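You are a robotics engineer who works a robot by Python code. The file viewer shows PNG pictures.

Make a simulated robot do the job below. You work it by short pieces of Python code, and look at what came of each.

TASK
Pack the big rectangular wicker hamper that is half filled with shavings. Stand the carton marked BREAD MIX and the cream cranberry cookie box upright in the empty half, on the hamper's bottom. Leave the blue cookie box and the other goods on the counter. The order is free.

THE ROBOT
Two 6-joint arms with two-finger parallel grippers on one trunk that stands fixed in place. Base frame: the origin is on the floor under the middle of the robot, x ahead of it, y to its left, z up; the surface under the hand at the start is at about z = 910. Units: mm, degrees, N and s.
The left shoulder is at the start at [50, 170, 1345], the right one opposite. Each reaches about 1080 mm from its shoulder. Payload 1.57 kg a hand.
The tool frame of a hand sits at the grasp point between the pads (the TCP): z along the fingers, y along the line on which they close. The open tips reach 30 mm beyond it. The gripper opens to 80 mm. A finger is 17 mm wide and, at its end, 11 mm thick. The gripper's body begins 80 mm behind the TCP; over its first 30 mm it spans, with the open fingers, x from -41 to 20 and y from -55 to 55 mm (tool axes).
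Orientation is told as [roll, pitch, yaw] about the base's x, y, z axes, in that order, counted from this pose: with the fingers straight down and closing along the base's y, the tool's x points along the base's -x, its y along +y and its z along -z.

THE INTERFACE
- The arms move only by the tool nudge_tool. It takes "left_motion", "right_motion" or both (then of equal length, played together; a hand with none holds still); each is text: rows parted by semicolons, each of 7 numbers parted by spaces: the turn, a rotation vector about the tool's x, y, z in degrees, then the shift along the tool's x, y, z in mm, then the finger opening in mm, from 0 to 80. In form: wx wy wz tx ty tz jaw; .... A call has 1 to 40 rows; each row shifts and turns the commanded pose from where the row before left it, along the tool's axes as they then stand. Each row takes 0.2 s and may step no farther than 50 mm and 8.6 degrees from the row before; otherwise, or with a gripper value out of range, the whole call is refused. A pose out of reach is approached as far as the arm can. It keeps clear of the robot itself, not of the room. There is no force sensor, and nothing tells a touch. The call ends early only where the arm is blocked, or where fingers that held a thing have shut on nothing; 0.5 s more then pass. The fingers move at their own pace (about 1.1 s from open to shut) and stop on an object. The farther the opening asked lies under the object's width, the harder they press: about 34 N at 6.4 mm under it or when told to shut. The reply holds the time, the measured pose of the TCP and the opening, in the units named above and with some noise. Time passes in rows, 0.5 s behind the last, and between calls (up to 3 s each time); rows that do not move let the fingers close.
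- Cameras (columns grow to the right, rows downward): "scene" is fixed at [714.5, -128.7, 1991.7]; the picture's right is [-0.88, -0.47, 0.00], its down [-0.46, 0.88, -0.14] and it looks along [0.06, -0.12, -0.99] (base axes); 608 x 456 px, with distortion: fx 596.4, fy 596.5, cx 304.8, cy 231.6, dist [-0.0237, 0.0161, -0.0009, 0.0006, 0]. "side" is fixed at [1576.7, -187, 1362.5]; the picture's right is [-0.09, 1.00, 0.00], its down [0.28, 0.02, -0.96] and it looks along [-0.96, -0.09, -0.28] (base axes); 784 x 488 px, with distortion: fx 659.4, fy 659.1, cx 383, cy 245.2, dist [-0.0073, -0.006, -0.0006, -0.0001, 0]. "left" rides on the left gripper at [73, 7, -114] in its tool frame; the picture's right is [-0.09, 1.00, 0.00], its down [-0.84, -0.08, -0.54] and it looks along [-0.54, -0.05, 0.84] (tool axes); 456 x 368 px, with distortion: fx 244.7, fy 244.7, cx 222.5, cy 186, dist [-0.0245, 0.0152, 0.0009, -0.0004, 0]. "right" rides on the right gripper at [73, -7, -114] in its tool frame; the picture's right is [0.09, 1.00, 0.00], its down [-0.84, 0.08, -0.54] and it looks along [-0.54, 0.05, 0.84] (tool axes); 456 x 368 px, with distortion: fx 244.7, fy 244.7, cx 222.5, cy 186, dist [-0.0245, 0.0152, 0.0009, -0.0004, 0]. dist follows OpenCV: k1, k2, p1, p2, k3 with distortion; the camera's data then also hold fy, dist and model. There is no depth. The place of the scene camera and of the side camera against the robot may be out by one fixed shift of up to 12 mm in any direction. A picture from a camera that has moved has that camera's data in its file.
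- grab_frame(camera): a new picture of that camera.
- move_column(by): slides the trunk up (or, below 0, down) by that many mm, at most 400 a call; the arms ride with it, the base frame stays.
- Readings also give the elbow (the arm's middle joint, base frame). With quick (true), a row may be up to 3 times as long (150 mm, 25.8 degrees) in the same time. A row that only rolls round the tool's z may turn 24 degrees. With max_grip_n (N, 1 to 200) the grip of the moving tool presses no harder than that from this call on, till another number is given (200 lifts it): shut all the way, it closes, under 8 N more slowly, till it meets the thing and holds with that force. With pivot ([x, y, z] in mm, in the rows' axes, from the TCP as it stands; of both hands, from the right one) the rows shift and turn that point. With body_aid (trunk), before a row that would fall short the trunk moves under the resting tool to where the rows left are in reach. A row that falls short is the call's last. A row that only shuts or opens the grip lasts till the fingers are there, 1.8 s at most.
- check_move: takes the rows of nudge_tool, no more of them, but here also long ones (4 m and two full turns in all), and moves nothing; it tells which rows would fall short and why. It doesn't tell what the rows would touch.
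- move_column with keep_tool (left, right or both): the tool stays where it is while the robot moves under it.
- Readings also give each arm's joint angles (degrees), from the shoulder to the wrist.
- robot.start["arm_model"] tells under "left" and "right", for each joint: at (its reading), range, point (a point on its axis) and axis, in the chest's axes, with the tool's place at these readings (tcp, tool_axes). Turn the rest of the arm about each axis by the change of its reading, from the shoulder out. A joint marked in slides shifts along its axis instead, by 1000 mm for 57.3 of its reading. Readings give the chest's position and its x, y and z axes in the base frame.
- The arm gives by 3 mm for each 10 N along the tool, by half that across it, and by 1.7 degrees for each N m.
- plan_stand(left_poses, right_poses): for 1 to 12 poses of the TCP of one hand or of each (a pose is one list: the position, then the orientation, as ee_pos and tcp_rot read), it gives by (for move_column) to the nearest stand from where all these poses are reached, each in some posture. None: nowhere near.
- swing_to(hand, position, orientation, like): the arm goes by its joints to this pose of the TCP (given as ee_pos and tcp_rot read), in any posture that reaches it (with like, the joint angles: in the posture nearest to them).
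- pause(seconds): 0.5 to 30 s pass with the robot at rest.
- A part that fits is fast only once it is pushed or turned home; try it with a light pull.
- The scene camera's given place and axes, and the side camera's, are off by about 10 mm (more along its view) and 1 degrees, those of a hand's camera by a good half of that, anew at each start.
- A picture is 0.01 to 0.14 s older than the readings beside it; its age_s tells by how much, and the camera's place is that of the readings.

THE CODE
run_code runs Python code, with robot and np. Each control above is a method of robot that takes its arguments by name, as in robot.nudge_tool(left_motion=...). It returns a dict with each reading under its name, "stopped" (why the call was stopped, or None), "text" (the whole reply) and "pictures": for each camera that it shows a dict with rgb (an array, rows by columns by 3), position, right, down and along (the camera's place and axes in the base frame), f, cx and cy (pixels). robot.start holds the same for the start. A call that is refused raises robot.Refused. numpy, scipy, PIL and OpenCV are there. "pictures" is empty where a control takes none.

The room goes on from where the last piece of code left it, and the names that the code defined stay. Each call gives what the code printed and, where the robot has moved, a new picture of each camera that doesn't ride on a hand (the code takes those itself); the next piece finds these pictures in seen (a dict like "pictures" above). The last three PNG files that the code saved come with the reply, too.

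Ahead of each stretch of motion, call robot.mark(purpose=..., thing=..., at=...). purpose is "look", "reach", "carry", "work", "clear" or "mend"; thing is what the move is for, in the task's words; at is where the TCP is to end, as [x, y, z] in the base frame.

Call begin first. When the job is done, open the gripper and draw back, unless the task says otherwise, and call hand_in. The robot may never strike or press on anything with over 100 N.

Request:
begin()

```text
The code runs in /workdir/runs/start0.
time: 0.0
left_ee_pos: [639.5, 37.5, 1122.8]
left_tcp_rot: [0.1, 0.0, 0.0]
left_finger_gap: 79.8
left_joint angles: [-12.6, 0.0, 5.9, 5.9, 0.0, -90.0, 12.7]
left_elbow: [544.1, 60.8, 1343.9]
right_ee_pos: [607.2, -464.3, 1123.9]
right_tcp_rot: [0.0, 0.0, -0.1]
right_finger_gap: 80.1
right_joint angles: [27.8, 0.0, 6.5, 6.5, 0.0, -90.0, -27.9]
right_elbow: [516.8, -416.8, 1343.6]
trunk travel left (down, up): [-850.0, 120.0]
chest position: [1.0, -1.5, 1344.6]
chest axes: [[1.0, 0.0002, -0.0005], [-0.0002, 1.0, 0.0006], [0.0005, -0.0006, 1.0]]
at 0 s; pictures: scene, side
```

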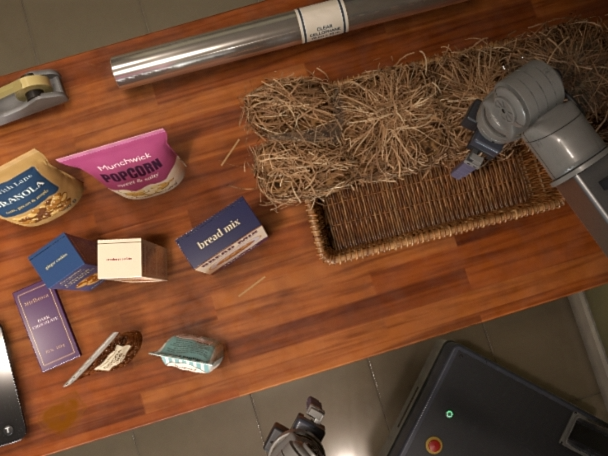

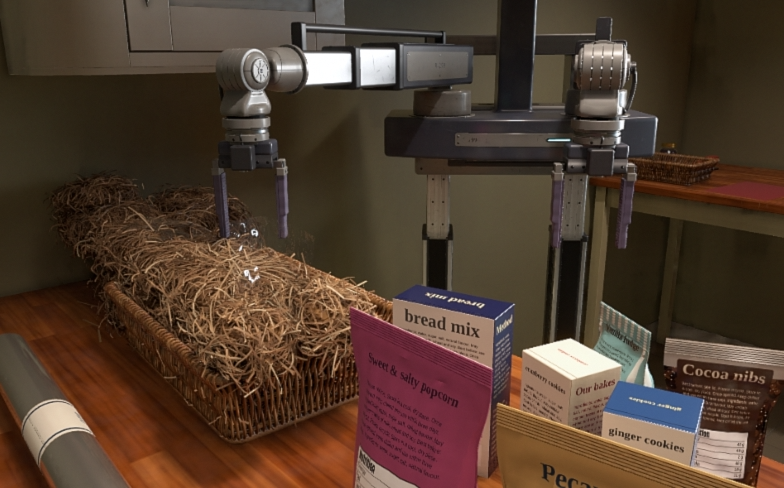

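```python
import cv2, json
from PIL import Image
s=robot.start
print(s.keys())
print(s['text'])
print(s['arm_model'])
for k,v in s['pictures'].items():
    print(k,{a:b for a,b in v.items() if a!='rgb'})
def save(p,name,sc=2,box=None):
    im=Image.fromarray(p['rgb'] if isinstance(p,dict) else p)
    if box: im=im.crop(box)
    im=im.resize((int(im.width*sc),int(im.height*sc)),Image.LANCZOS); im.save(name)
L0=robot.grab_frame(camera='left'); R0=robot.grab_frame(camera='right')
print(L0.keys())
save(L0['pictures']['left'],'l.png');save(R0['pictures']['right'],'r.png');save(s['pictures']['scene'],'s.png',2.5)
print({a:b for a,b in L0['pictures']['left'].items() if a!='rgb'})
```

```text
dict_keys(['stopped', 'text', 'time', 'left_ee_pos', 'left_tcp_rot', 'left_finger_gap', 'left_joint angles', 'left_elbow', 'right_ee_pos', 'right_tcp_rot', 'right_finger_gap', 'right_joint angles', 'right_elbow', 'trunk travel left (down, up)', 'chest position', 'chest axes', 'pictures', 'arm_model'])
time: 0.0
left_ee_pos: [639.5, 37.5, 1122.8]
left_tcp_rot: [0.1, 0.0, 0.0]
left_finger_gap: 79.8
left_joint angles: [-12.6, 0.0, 5.9, 5.9, 0.0, -90.0, 12.7]
left_elbow: [544.1, 60.8, 1343.9]
right_ee_pos: [607.2, -464.3, 1123.9]
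right_tcp_rot: [0.0, 0.0, -0.1]
right_finger_gap: 80.1
right_joint angles: [27.8, 0.0, 6.5, 6.5, 0.0, -90.0, -27.9]
right_elbow: [516.8, -416.8, 1343.6]
trunk travel left (down, up): [-850.0, 120.0]
chest position: [1.0, -1.5, 1344.6]
chest axes: [[1.0, 0.0002, -0.0005], [-0.0002, 1.0, 0.0006], [0.0005, -0.0006, 1.0]]
{'left': {'at': [-12.65, 0.0, 5.86, 5.86, 0.0, -90.0, 12.66], 'range': [[-107.0, 107.0], [0.0, 0.0], [0.0, 14.0], [0.0, 14.0], [-164.0, 164.0], [-115.0, 115.0], [-172.0, 172.0]], 'point': [[49.4, 170.7, -109.4], [49.3, 170.8, 0.6], [422.3, 87.1, 0.8], [541.6, 60.3, 0.9], [541.6, 60.3, 0.9], [639.2, 38.4, 1.0], [639.2, 38.4, -64.0]], 'axis': [[-0.0005, 0.0006, 1.0], [0.0, 0.0, 0.0], [0.9757, -0.219, 0.0006], [0.9757, -0.219, 0.0006], [-0.9757, 0.219, -0.0006], [-0.219, -0.9757, 0.0004], [-0.0005, 0.0006, 1.0]], 'slides': [False, False, True, True, False, False, False], 'tcp': [639.3, 38.3, -219.0], 'tool_axes': [[-1.0, -0.0002, -0.0005], [-0.0002, 1.0, -0.0006], [0.0005, -0.0006, -1.0]]}, 'right': {'at': [27.84, 0.0, 6.55, 6.55, 0.0, -89.99, -27.86], 'range': [[-107.0, 107.0], [0.0, 0.0], [0.0, 14.0], [0.0, 14.0], [-164.0, 164.0], [-115.0, 115.0], [-172.0, 172.0]], 'point': [[49.4, -169.3, -109.2], [49.3, -169.2, 0.8], [397.9, -353.3, 1.1], [516.7, -416.0, 1.2], [516.7, -416.0, 1.2], [605.1, -462.8, 1.3], [605.1, -462.8, -63.7]], 'axis': [[0.0005, -0.0006, -1.0], [0.0, 0.0, 0.0], [0.8842, -0.4671, 0.0007], [0.8842, -0.4671, 0.0007], [0.8842, -0.4671, 0.0007], [-0.4671, -0.8842, 0.0003], [0.0007, -0.0007, -1.0]], 'slides': [False, False, True, True, False, False, False], 'tcp': [605.2, -462.9, -218.7], 'tool_axes': [[-1.0, -0.0003, -0.0007], [-0.0003, 1.0, -0.0007], [0.0007, -0.0007, -1.0]]}}
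scene {'position': array([ 714.5, -128.7, 1991.7]), 'right': array([-0.8843, -0.467 ,  0.    ]), 'down': array([-0.4625,  0.8757, -0.1384]), 'along': array([ 0.0646, -0.1223, -0.9904]), 'f': 596.4, 'cx': 304.8, 'cy': 231.6, 'fy': 596.5, 'dist': array([-0.0237,  0.0161, -0.0009,  0.0006,  0.    ]), 'model': 'radial', 'age_s': 0.048}
right {'position': array([ 532.8, -471.1, 1237.4]), 'right': array([-9.120e-02,  9.958e-01, -2.000e-04]), 'down': array([0.8374, 0.0767, 0.5413]), 'along': array([ 0.539 ,  0.0493, -0.8408]), 'f': 244.7, 'cx': 222.5, 'cy': 186.0, 'fy': 244.7, 'dist': array([-0.0245,  0.0152,  0.0009, -0.0004,  0.    ]), 'model': 'radial', 'age_s': 0.051}
left {'position': array([ 567.1,   43.3, 1238.7]), 'right': array([9.200e-02, 9.958e-01, 3.000e-04]), 'down': array([ 0.8376, -0.0775,  0.5407]), 'along': array([ 0.5385, -0.0495, -0.8412]), 'f': 244.7, 'cx': 222.5, 'cy': 186.0, 'fy': 244.7, 'dist': array([-0.0245,  0.0152,  0.0009, -0.0004,  0.    ]), 'model': 'radial', 'age_s': 0.039}
side {'position': array([1576.7, -187. , 1362.5]), 'right': array([-0.0885,  0.9961,  0.    ]), 'down': array([ 0.2787,  0.0248, -0.9601]), 'along': array([-0.9563, -0.085 , -0.2798]), 'f': 659.4, 'cx': 383.0, 'cy': 245.2, 'fy': 659.1, 'dist': array([-0.0073, -0.006 , -0.0006, -0.0001,  0.    ]), 'model': 'radial', 'age_s': 0.029}
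dict_keys(['stopped', 'text', 'taken', 'pictures'])
{'position': array([ 567.1,   43.3, 1238.7]), 'right': array([9.200e-02, 9.958e-01, 3.000e-04]), 'down': array([ 0.8376, -0.0775,  0.5407]), 'along': array([ 0.5385, -0.0495, -0.8412]), 'f': 244.7, 'cx': 222.5, 'cy': 186.0, 'fy': 244.7, 'dist': array([-0.0245,  0.0152,  0.0009, -0.0004,  0.    ]), 'model': 'radial', 'age_s': 0.039}
at 0 s; pictures: l.png, r.png, s.png
```

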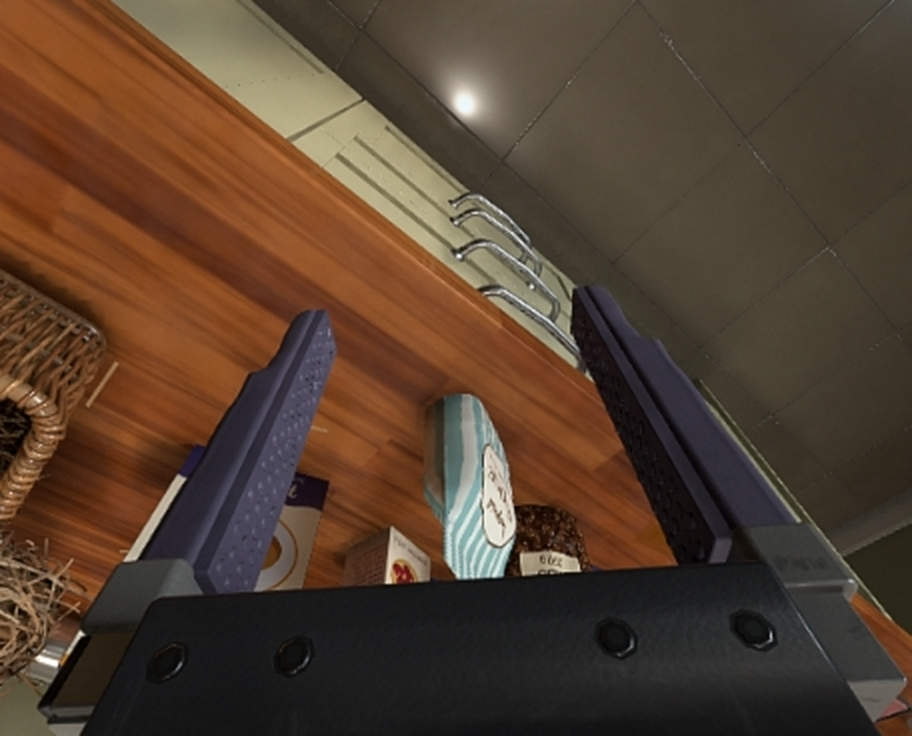

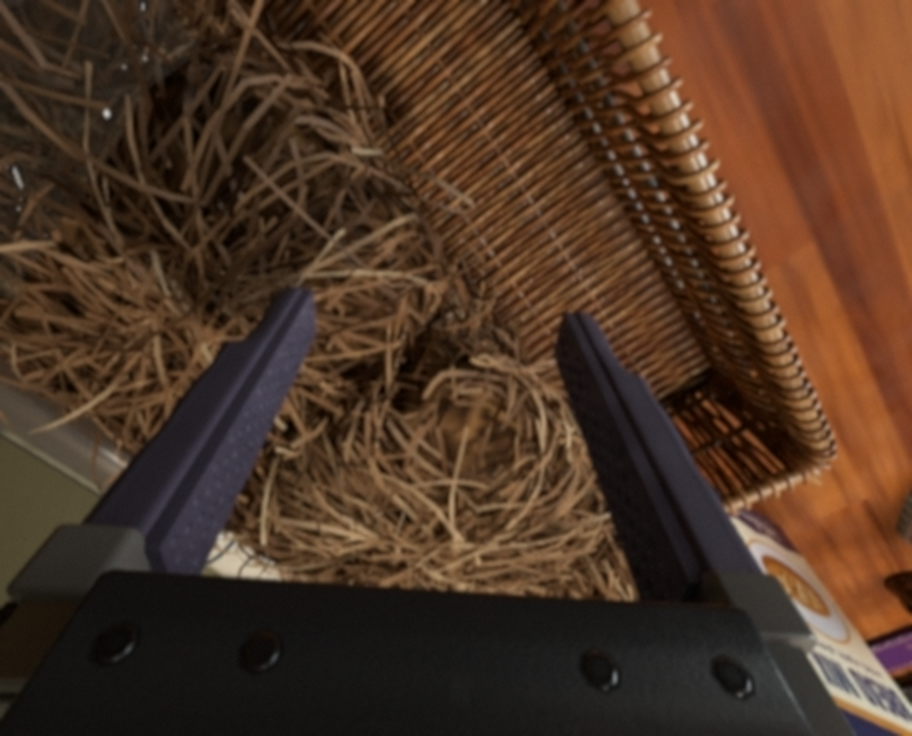

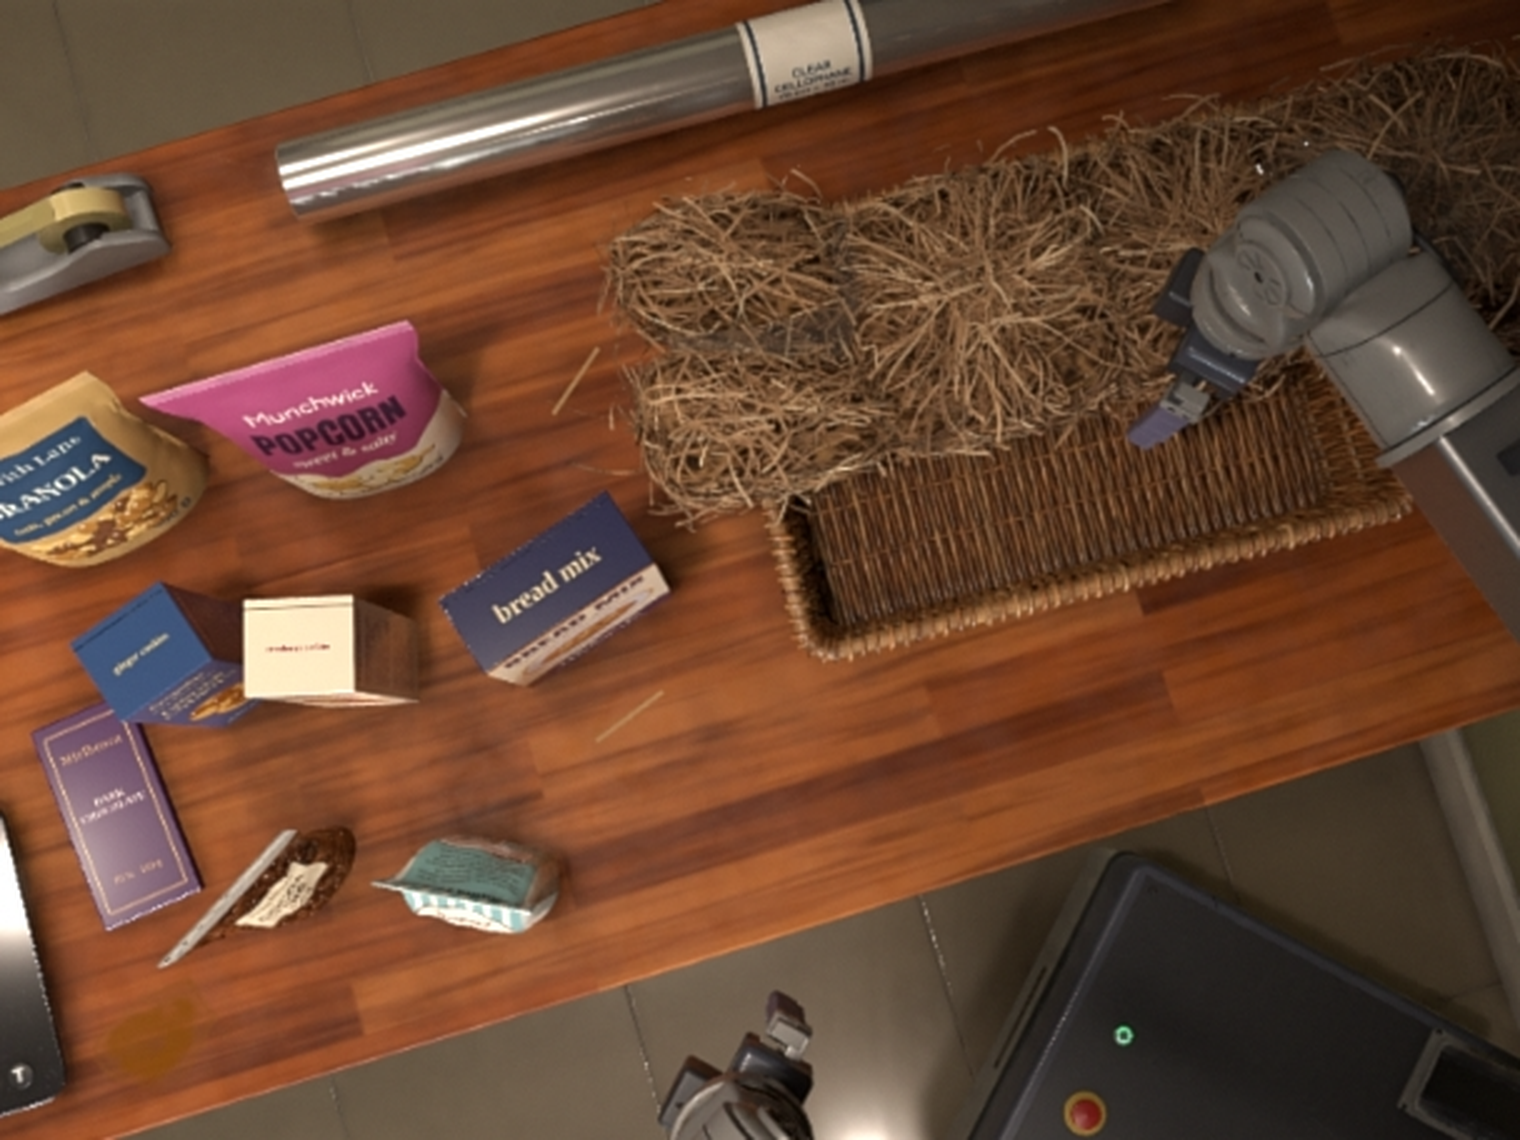

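```python
def avg(cam,n=8):
    ps=[robot.grab_frame(camera=cam)['pictures'][cam] for _ in range(n)]
    p=dict(ps[0]); p['rgb']=np.mean([q['rgb'].astype(float) for q in ps],0).round().astype(np.uint8)
    for k in ['position','right','down','along']: p[k]=np.mean([q[k] for q in ps],0)
    return p
SC=avg('scene'); SD=avg('side'); LC=avg('left'); RC=avg('right')
from PIL import ImageDraw
def zoom(p,name,box,sc=6,step=10,pts=None,gam=1.0):
    a=p['rgb']
    if gam!=1: a=(255*(a/255.)**gam).astype(np.uint8)
    im=Image.fromarray(a).crop(box); im=im.resize((im.width*sc,im.height*sc),Image.BICUBIC)
    d=ImageDraw.Draw(im)
    for x in range((box[0]//step+1)*step,box[2],step):
        X=(x-box[0]+.5)*sc; d.line([(X,0),(X,8)],fill='yellow'); d.text((X-8,10),str(x),fill='yellow')
        for y in range((box[1]//step+1)*step,box[3],step):
            Y=(y-box[1]+.5)*sc; d.point([(X,Y),(X+1,Y),(X,Y+1),(X-1,Y),(X,Y-1)],fill='cyan')
    for y in range((box[1]//step+1)*step,box[3],step):
        Y=(y-box[1]+.5)*sc; d.line([(0,Y),(8,Y)],fill='yellow'); d.text((10,Y-5),str(y),fill='yellow')
    if pts is not None:
        for poly in pts:
            q=[((u-box[0]+.5)*sc,(v-box[1]+.5)*sc) for u,v in poly]
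            if len(q)>1: d.line(q,fill=(0,255,0))
            else: d.ellipse([q[0][0]-3,q[0][1]-3,q[0][0]+3,q[0][1]+3],outline=(0,255,0))
    im.save(name)
def Kmat(p): return np.array([[p['f'],0,p['cx']],[0,p.get('fy',p['f']),p['cy']],[0,0,1]])
def Rm(p): return np.array([p['right'],p['down'],p['along']])
def ray(p,uv):
    n=cv2.undistortPoints(np.array([[uv]],float),Kmat(p),np.array(p['dist']))[0,0]
    d=Rm(p).T@np.array([n[0],n[1],1]); return np.array(p['position']),d/np.linalg.norm(d)
def atz(p,uv,z):
    o,d=ray(p,uv); return o+d*(z-o[2])/d[2]
def proj(p,X):
    X=np.atleast_2d(np.array(X,float)); c=(X-p['position'])@Rm(p).T
    return cv2.projectPoints(c,np.zeros(3),np.zeros(3),Kmat(p),np.array(p['dist']))[0][:,0]
def tri(*obs):
    A=np.zeros((3,3));b=np.zeros(3);rs=[ray(p,uv) for p,uv in obs]
    for o,d in rs:
        M=np.eye(3)-np.outer(d,d);A+=M;b+=M@o
    X=np.linalg.solve(A,b)
    return X,[np.linalg.norm(np.cross(X-o,d)) for o,d in rs]
zoom(SC,'a.png',(80,180,290,300),6)
zoom(SD,'b.png',(380,270,660,488),5)
zoom(SC,'c.png',(290,120,590,280),5)
```

```text
at 0 s; pictures: a.png, b.png, c.png
```

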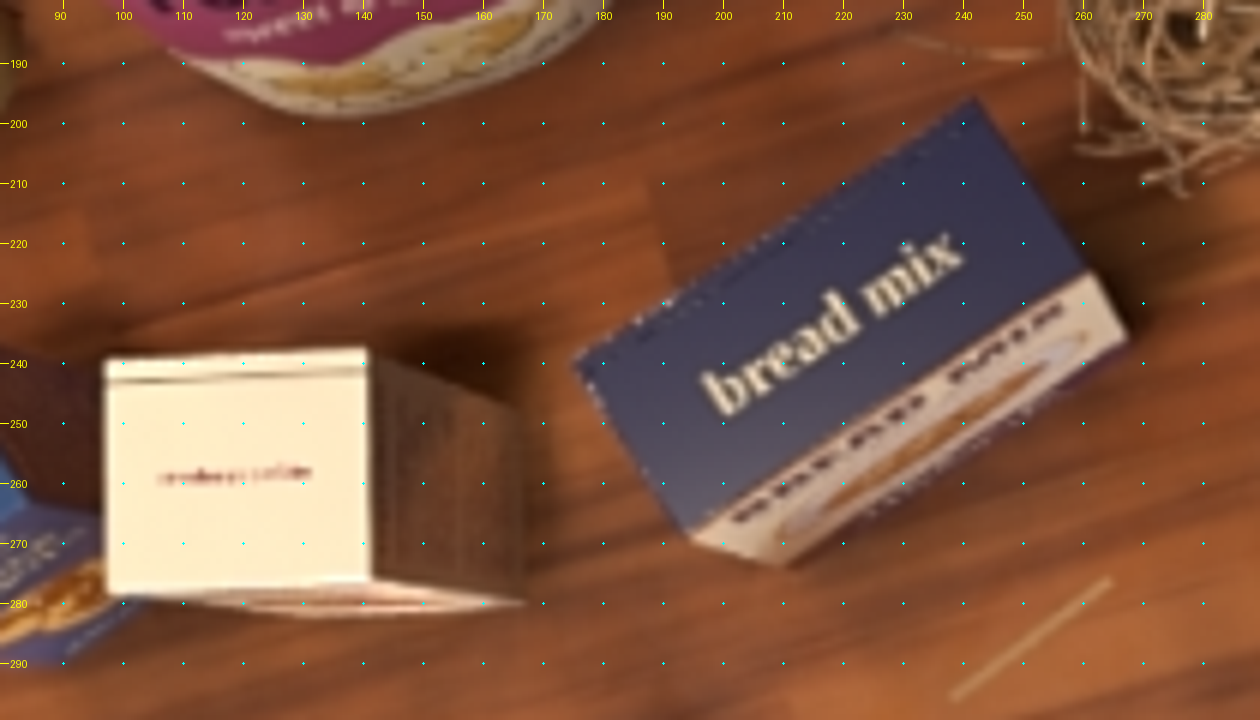

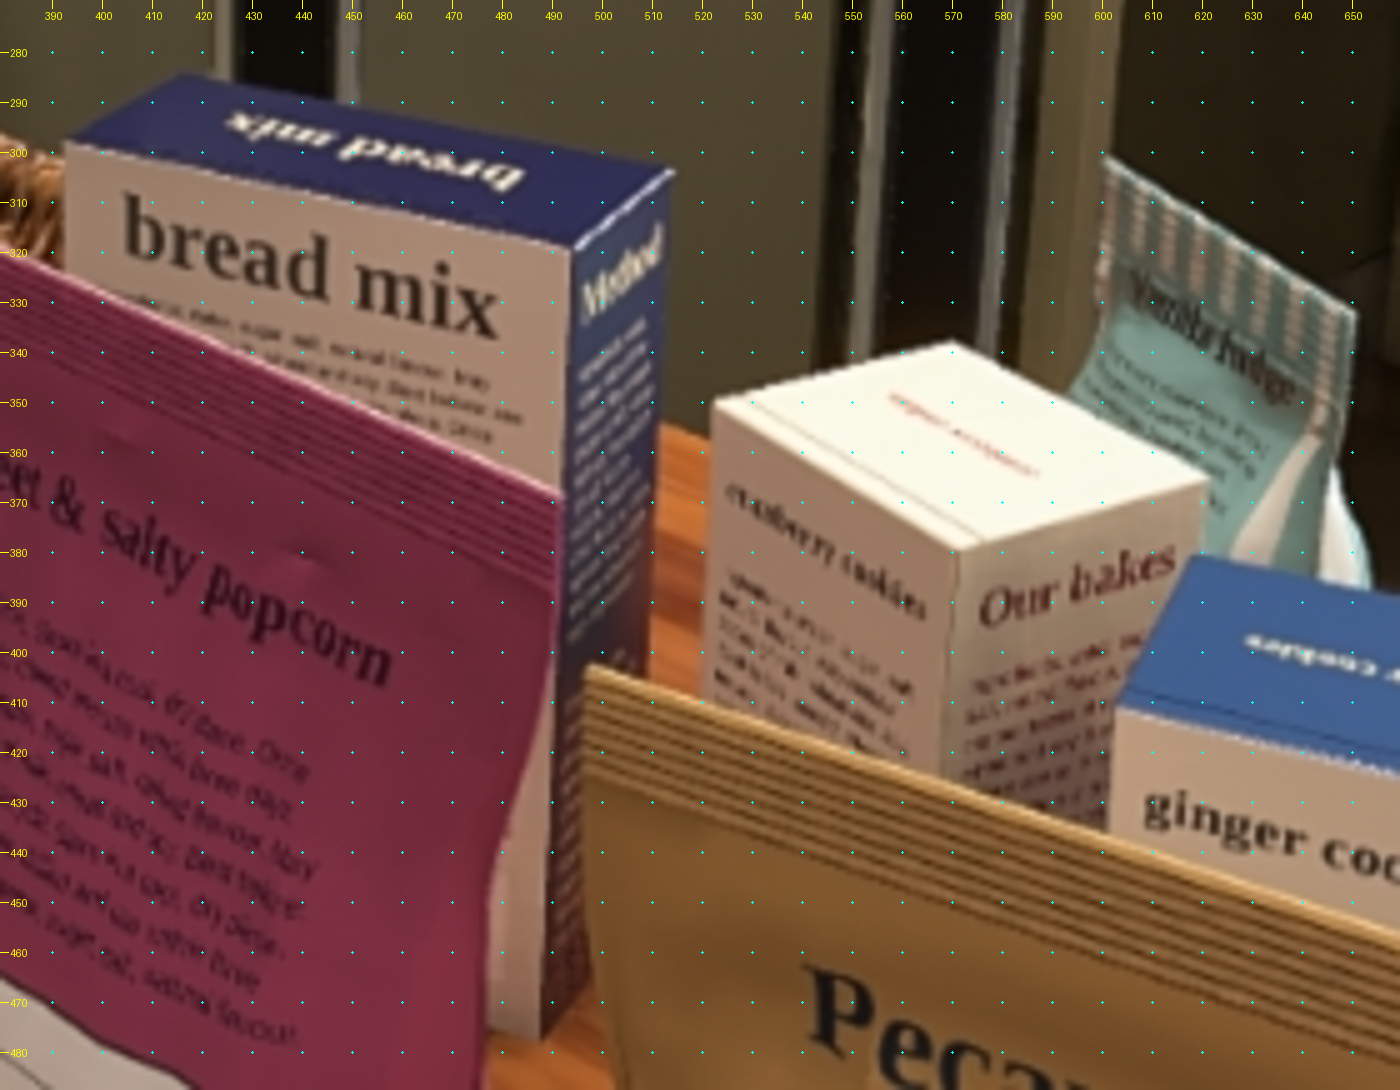

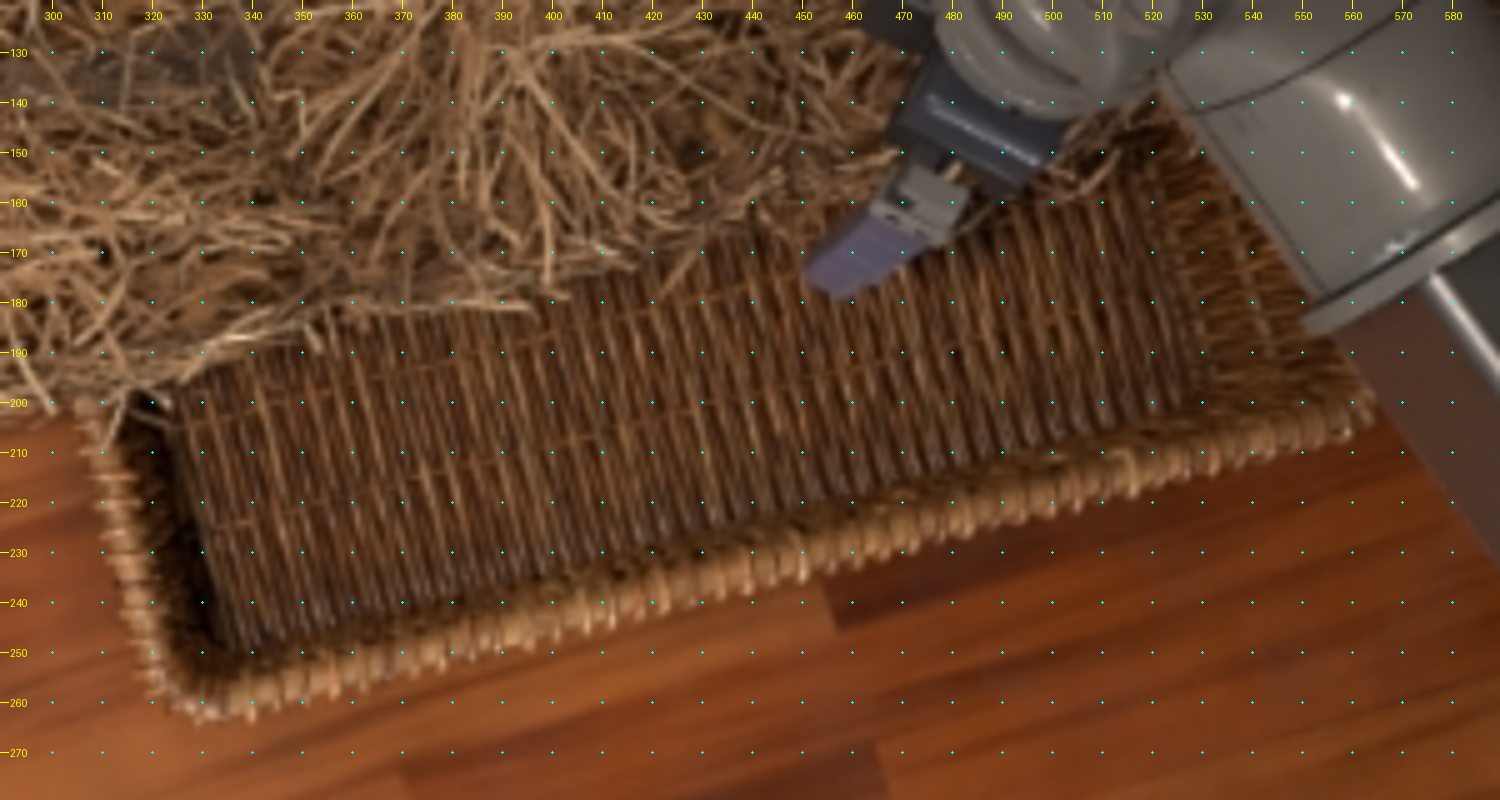

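```python
np.set_printoptions(precision=1,suppress=True)
bs=[(241.7,195.3),(174.7,239.8),(194.5,269),(261,224.7)]; bd=[(392.5,297.8),(494,319.3),(514.3,303.3),(416,284)]
cs=[(140.7,237.3),(97,239.3),(97.3,278.5),(141.5,276.3)]; cd=[(522.3,349.5),(571.5,379.5),(621,365.5),(570,337.7)]
for S,D in((bs,bd),(cs,cd)):
    P=[]
    for a,b in zip(S,D):
        X,e=tri((SC,a),(SD,b));P.append(X);print(X,np.array(e))
    P=np.array(P);print('c',P.mean(0),[ (round(np.linalg.norm(P[i]-P[(i+1)%4]),1), round(np.degrees(np.arctan2(*(P[(i+1)%4]-P[i])[[1,0]])),1)) for i in range(4)])
print('bread bottom', atz(SC,(267.7,237),910),atz(SC,(211,275),910),atz(SD,(487.5,477.5),910))
print('cookie bottom', atz(SC,(167,280),910),atz(SC,(166,247.5),910))
for uv in [(336,251),(324,200),(531,199),(522,150),(400,180),(450,168)]: print(uv,atz(SC,uv,918))
for uv in [(325,261),(308,203),(565,203)]: print(uv,atz(SC,uv,990))
zoom(SD,'a.png',(40,130,420,460),4,20,gam=.7)
zoom(SD,'b.png',(520,120,680,280),6,10,gam=.7)
zoom(SC,'c.png',(240,380,360,456),8,10,gam=.7)
```

```text
[ 883.8 -240.6 1098.8] [2.8 2.8]
[ 940.7 -132.6 1100.1] [3.5 3.5]
[ 892.9 -107.7 1099.9] [3.9 3.9]
[ 836.3 -215.3 1099. ] [1.9 1.9]
c [ 888.4 -174.1 1099.5] [(np.float64(122.1), np.float64(62.2)), (np.float64(53.9), np.float64(152.5)), (np.float64(121.6), np.float64(-117.7)), (np.float64(53.8), np.float64(-28.0))]
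[ 991.3 -110.4 1090.9] [4.8 4.8]
[1049.4  -75.7 1091.1] [5.6 5.6]
[1018.7  -25.3 1091. ] [4.6 4.6]
[ 960.6  -59.8 1091.1] [4.4 4.4]
c [1005.   -67.8 1091. ] [(np.float64(67.7), np.float64(30.9)), (np.float64(59.0), np.float64(121.4)), (np.float64(67.6), np.float64(-149.2)), (np.float64(59.1), np.float64(-58.8))]
bread bottom [ 840.4 -221.8  910. ] [ 898.5 -112.4  910. ] [ 939.1 -127.1  910. ]
cookie bottom [964.7 -67.1 910. ] [ 995.7 -117.8  910. ]
(336, 251) [ 718.1 -256.3  918. ]
(324, 200) [ 780.7 -329.4  918. ]
(531, 199) [ 445.4 -508.6  918. ]
(522, 150) [ 499.2 -584.9  918. ]
(400, 180) [ 674.4 -427.9  918. ]
(450, 168) [ 602.7 -491.3  918. ]
(325, 261) [ 726.4 -224.1  990. ]
(308, 203) [ 798.  -298.5  990. ]
(565, 203) [ 408.8 -504.1  990. ]
at 0 s; pictures: a.png, b.png, c.png
```

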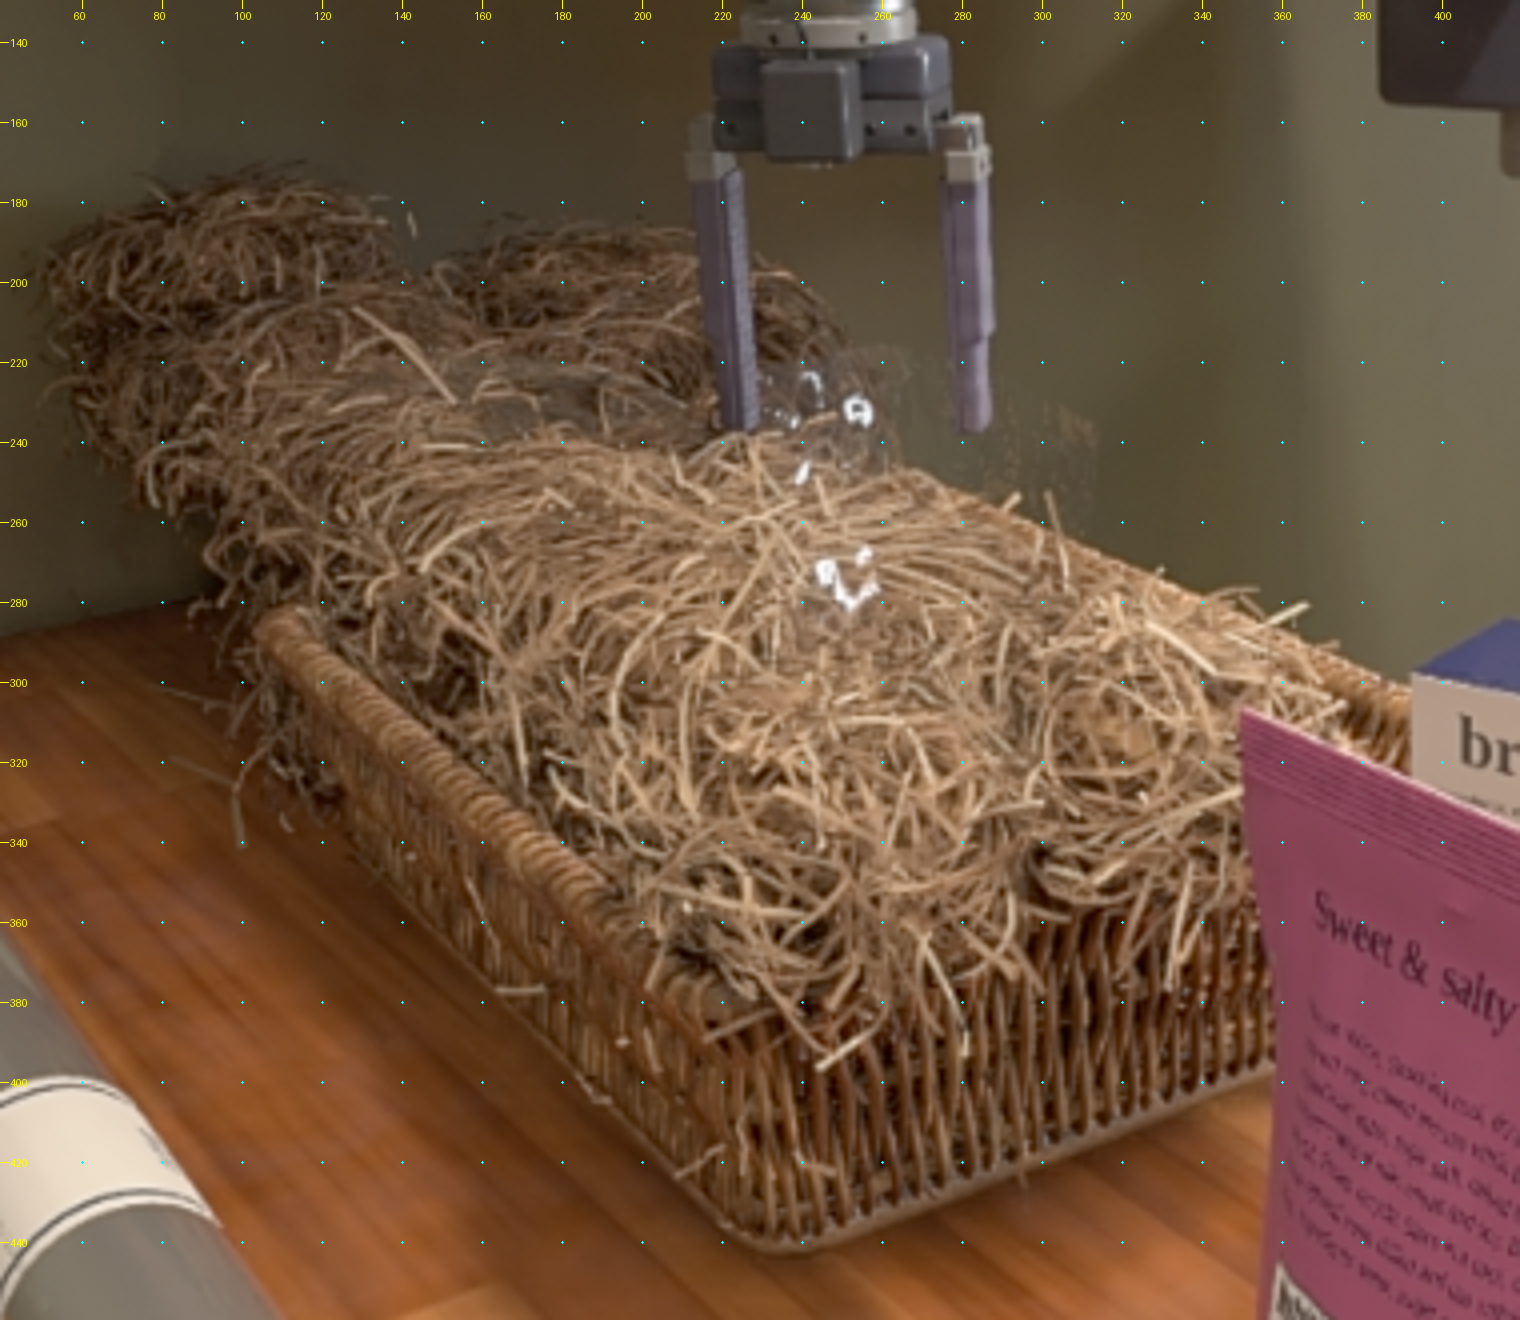

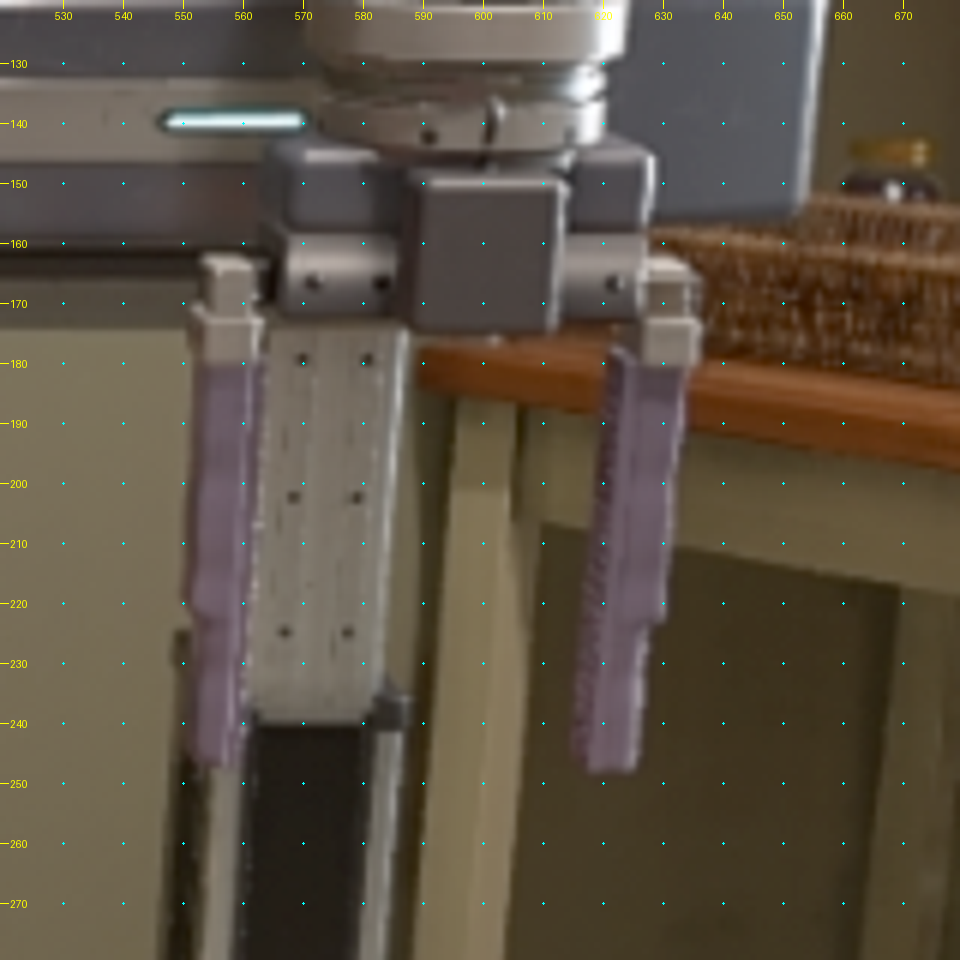

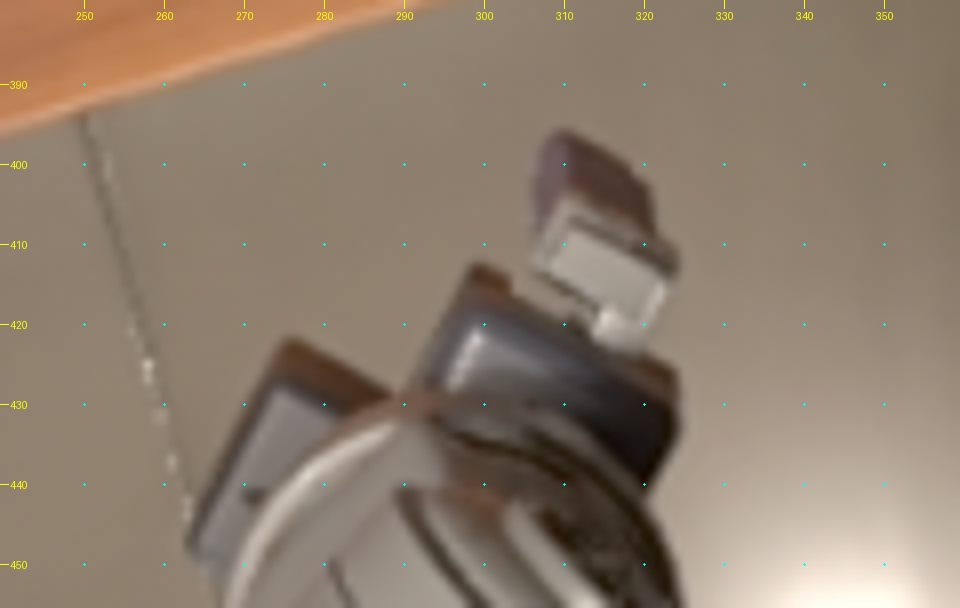

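```python
for nm,c in (('L',[639.5,37.5,1123.5]),('R',[607,-464,1124])):
    c=np.array(c)
    for sy in (-1,1):
        t=c+[0,sy*45.5,-30]
        print(nm,sy,'side',proj(SD,t),proj(SD,t+[8.5,0,0]),'scene',proj(SC,t),proj(SC,[t+[8.5,sy*5.5,0],t+[-8.5,sy*5.5,0]]).ravel())
zoom(SC,'a.png',(430,80,530,200),8,10,gam=.7)
zoom(SD,'b.png',(200,130,300,250),8,10,gam=.7)
zoom(LC,'c.png',(0,120,300,340),5,10,gam=.7)
for y in (-118,62,-28,152):
  pass
print(robot.plan_stand(left_poses=[[1005,-68,1060,0,0,31],[1005,-68,1250,0,0,31],[700,-330,1070,0,0,42],[700,-330,1250,0,0,42]]))
print(robot.plan_stand(right_poses=[[888,-174,1060,0,0,62],[888,-174,1250,0,0,62],[570,-450,1070,0,0,42]]))
print(robot.plan_stand(left_poses=[[1005,-68,1060,0,0,31],[700,-330,1060,0,0,42]]))
print(robot.plan_stand(right_poses=[[888,-174,1060,0,0,62],[1005,-68,1060,0,0,31],[570,-450,1060,0,0,42]]))
```

```text
L -1 side [[563.  246.2]] [[564.  247.9]] scene [[311.6 412.6]] [308.3 406.4 318.5 411.9]
L 1 side [[627.3 247.8]] [[628.9 249.4]] scene [[282.4 469.7]] [275.4 470.3 285.8 476.1]
R -1 side [[232.3 232.1]] [[230.6 233.5]] scene [[479.8 129.3]] [476.4 123.8 486.2 128.7]
R 1 side [[289.6 233.5]] [[288.4 234.9]] scene [[454.4 179.7]] [447.9 180.3 457.8 185.4]
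{'stopped': None, 'text': 'by: None', 'by': None, 'pictures': {}}
{'stopped': None, 'text': 'by: None', 'by': None, 'pictures': {}}
{'stopped': None, 'text': 'by: None', 'by': None, 'pictures': {}}
{'stopped': None, 'text': 'by: None', 'by': None, 'pictures': {}}
at 0 s; pictures: scene, side, a.png, b.png, c.png
```

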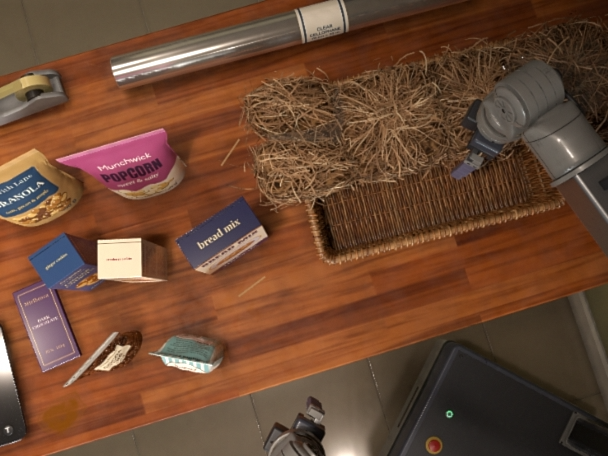

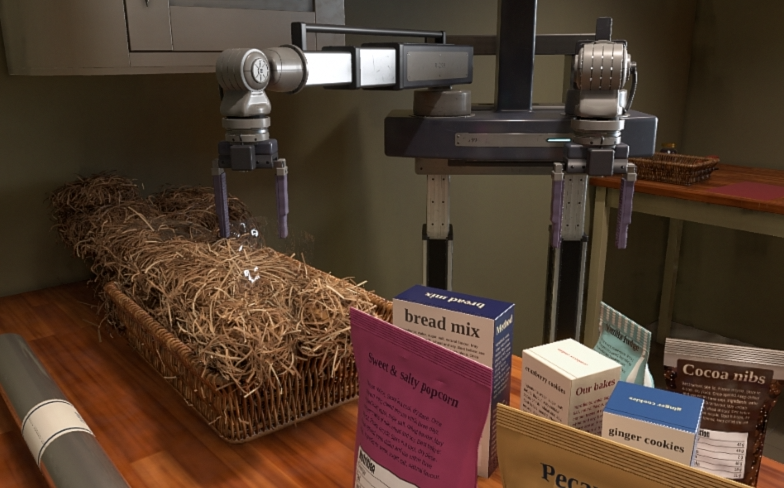

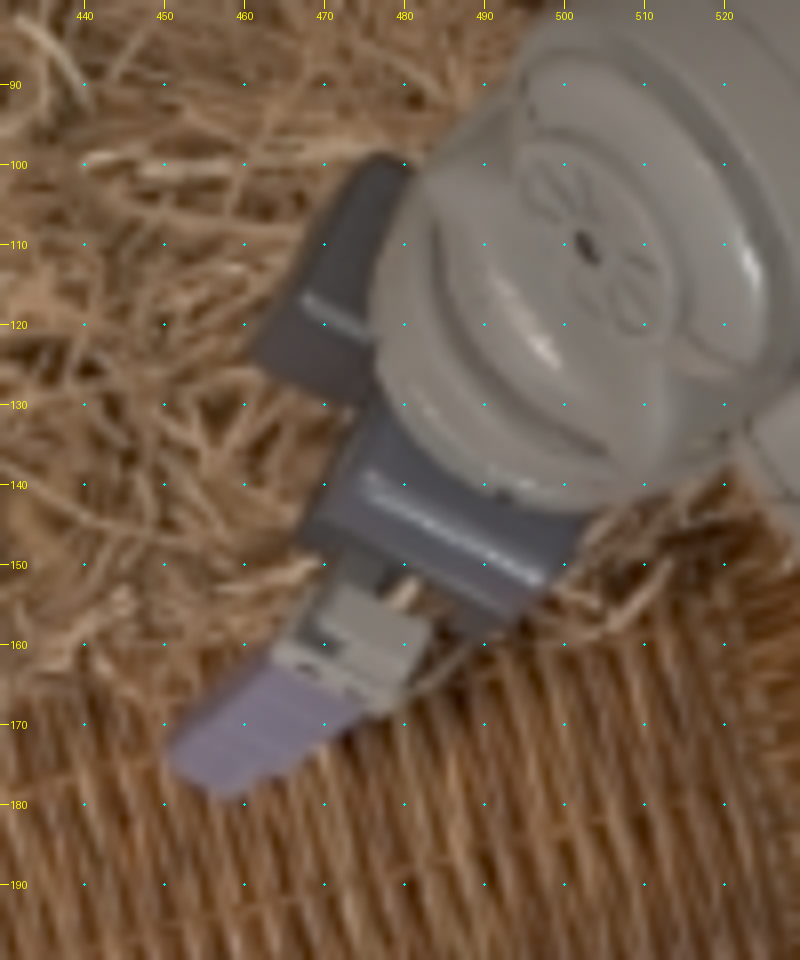

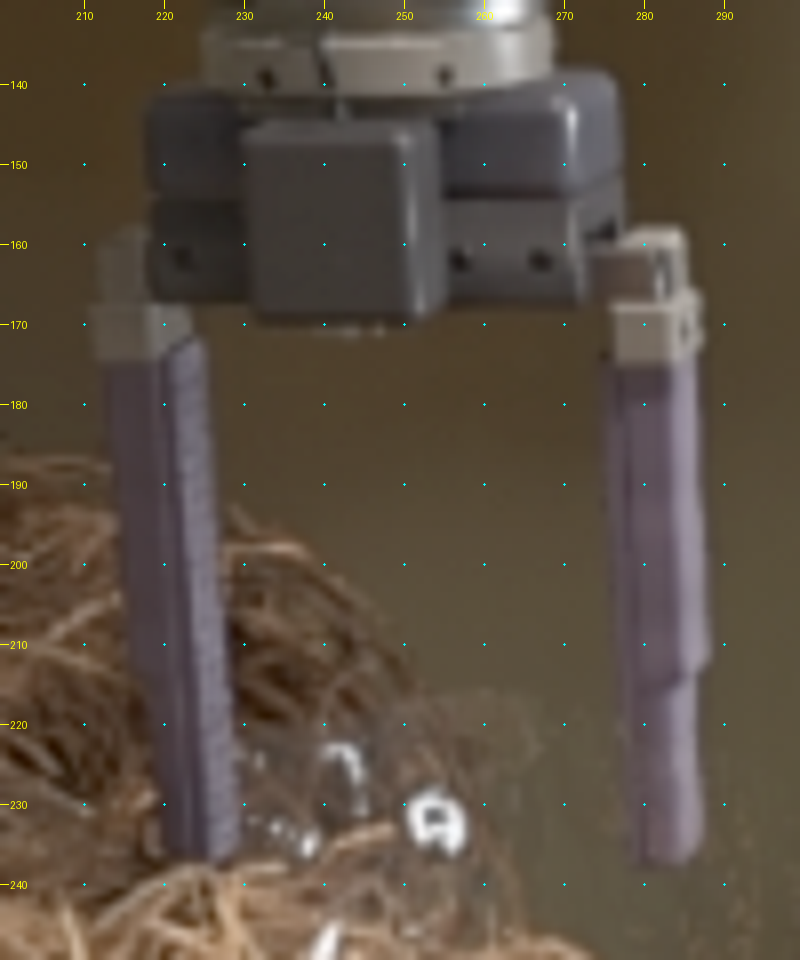

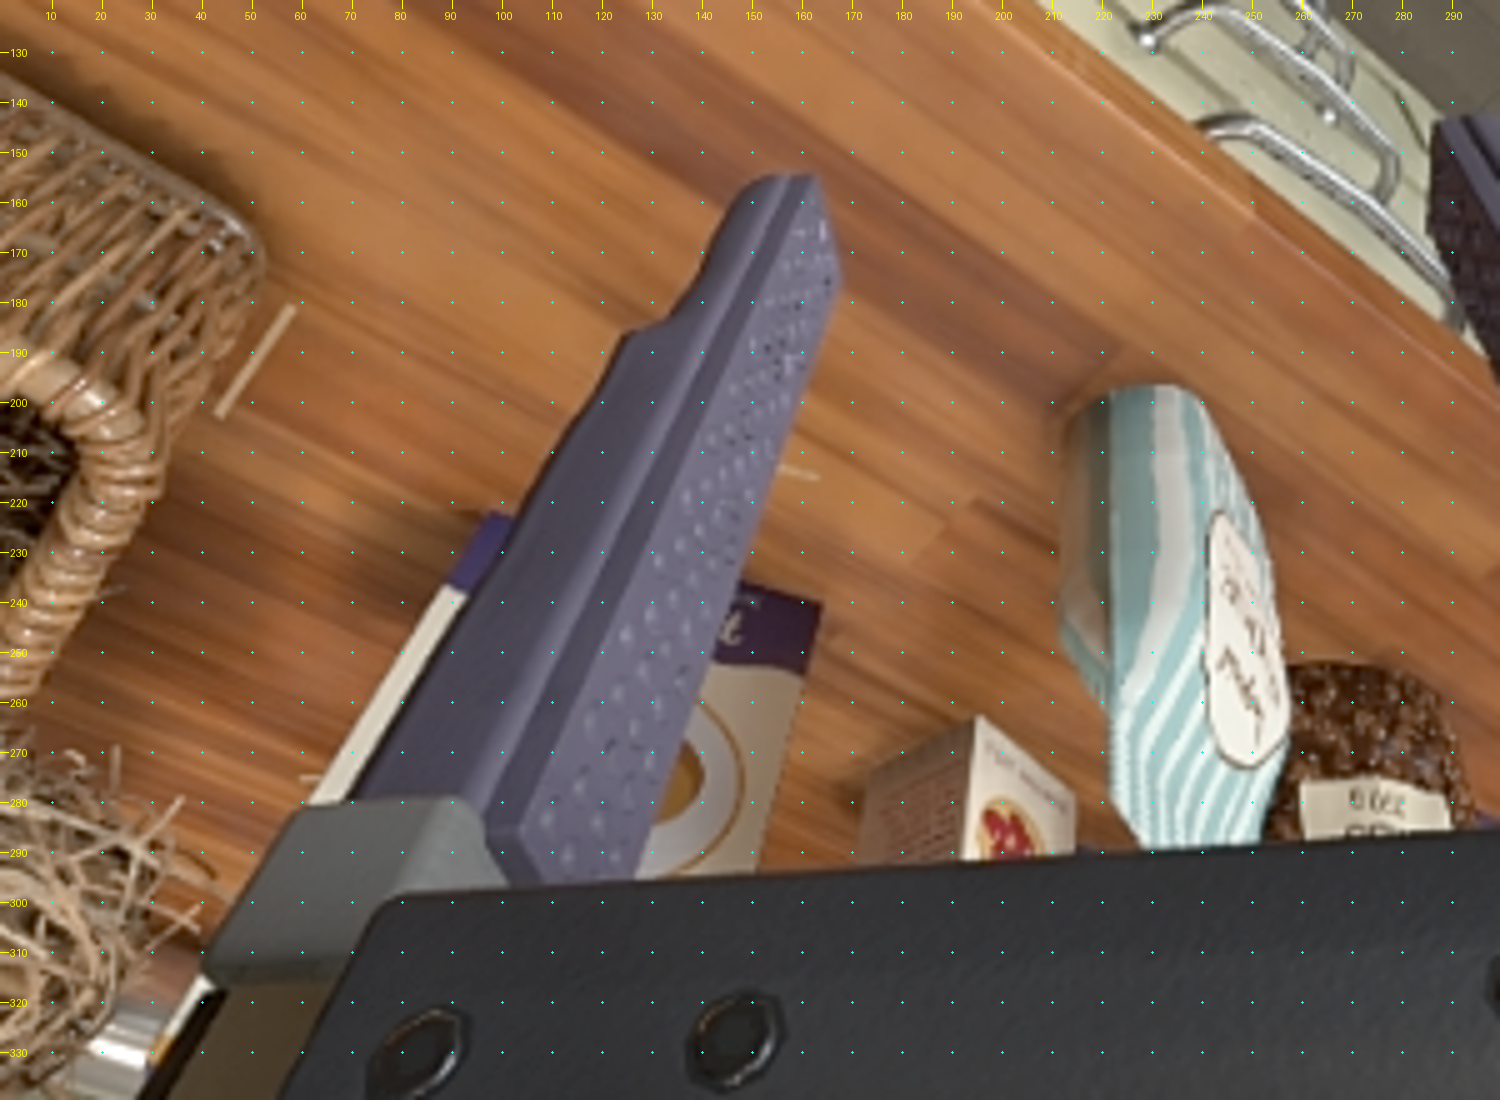

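```python
print(robot.check_move(right_motion="0 0 0 0 0 -20 80;0 0 0 0 0 -20 80;0 0 0 0 0 -20 80;0 0 0 0 0 -20 80;0 0 0 0 0 -20 80;0 0 0 0 0 -15 80")['text'])
print(robot.check_move(right_motion="0 0 0 0 0 20 80;0 0 0 0 0 20 80;0 0 0 0 0 20 80;0 0 0 0 0 20 80")['text'])
print(robot.check_move(right_motion="0 0 0 -280 290 0 80;0 0 -62 0 0 0 80")['text'])
for p in ([888,-164,1060,0,0,62],[888,-164,1124,0,0,62],[888,-164,1200,0,0,62],[1005,-58,1060,0,-30,31],[1005,-58,1060,0,30,31],[570,-450,1070,0,0,42]):
    print(p,robot.plan_stand(right_poses=[p])['text'])
zoom(RC,'a.png',(0,0,456,368),3,20,gam=.7)
zoom(LC,'b.png',(130,120,340,220),7,10,gam=.7)
zoom(RC,'c.png',(110,120,320,220),7,10,gam=.7)
```

```text
right hand would fall short: row 1, 2, 3, 4, 5, 6 (row 1: the arm can't take that pose from this posture; short by 20.0 mm and 0.0 degrees; no clear posture reaches the last pose from here; with body_aid the robot looks for a place from which the rows are in reach)
right hand would fall short: row 1, 2, 3, 4 (row 1: the arm can't take that pose from this posture; short by 20.0 mm and 0.0 degrees; no clear posture reaches the last pose from here; with body_aid the robot looks for a place from which the rows are in reach)
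every row is in reach
[888, -164, 1060, 0, 0, 62] by: None
[888, -164, 1124, 0, 0, 62] by: None
[888, -164, 1200, 0, 0, 62] by: None
[1005, -58, 1060, 0, -30, 31] by: None
[1005, -58, 1060, 0, 30, 31] by: None
[570, -450, 1070, 0, 0, 42] by: None
at 0 s; pictures: scene, side, a.png, b.png, c.png
```

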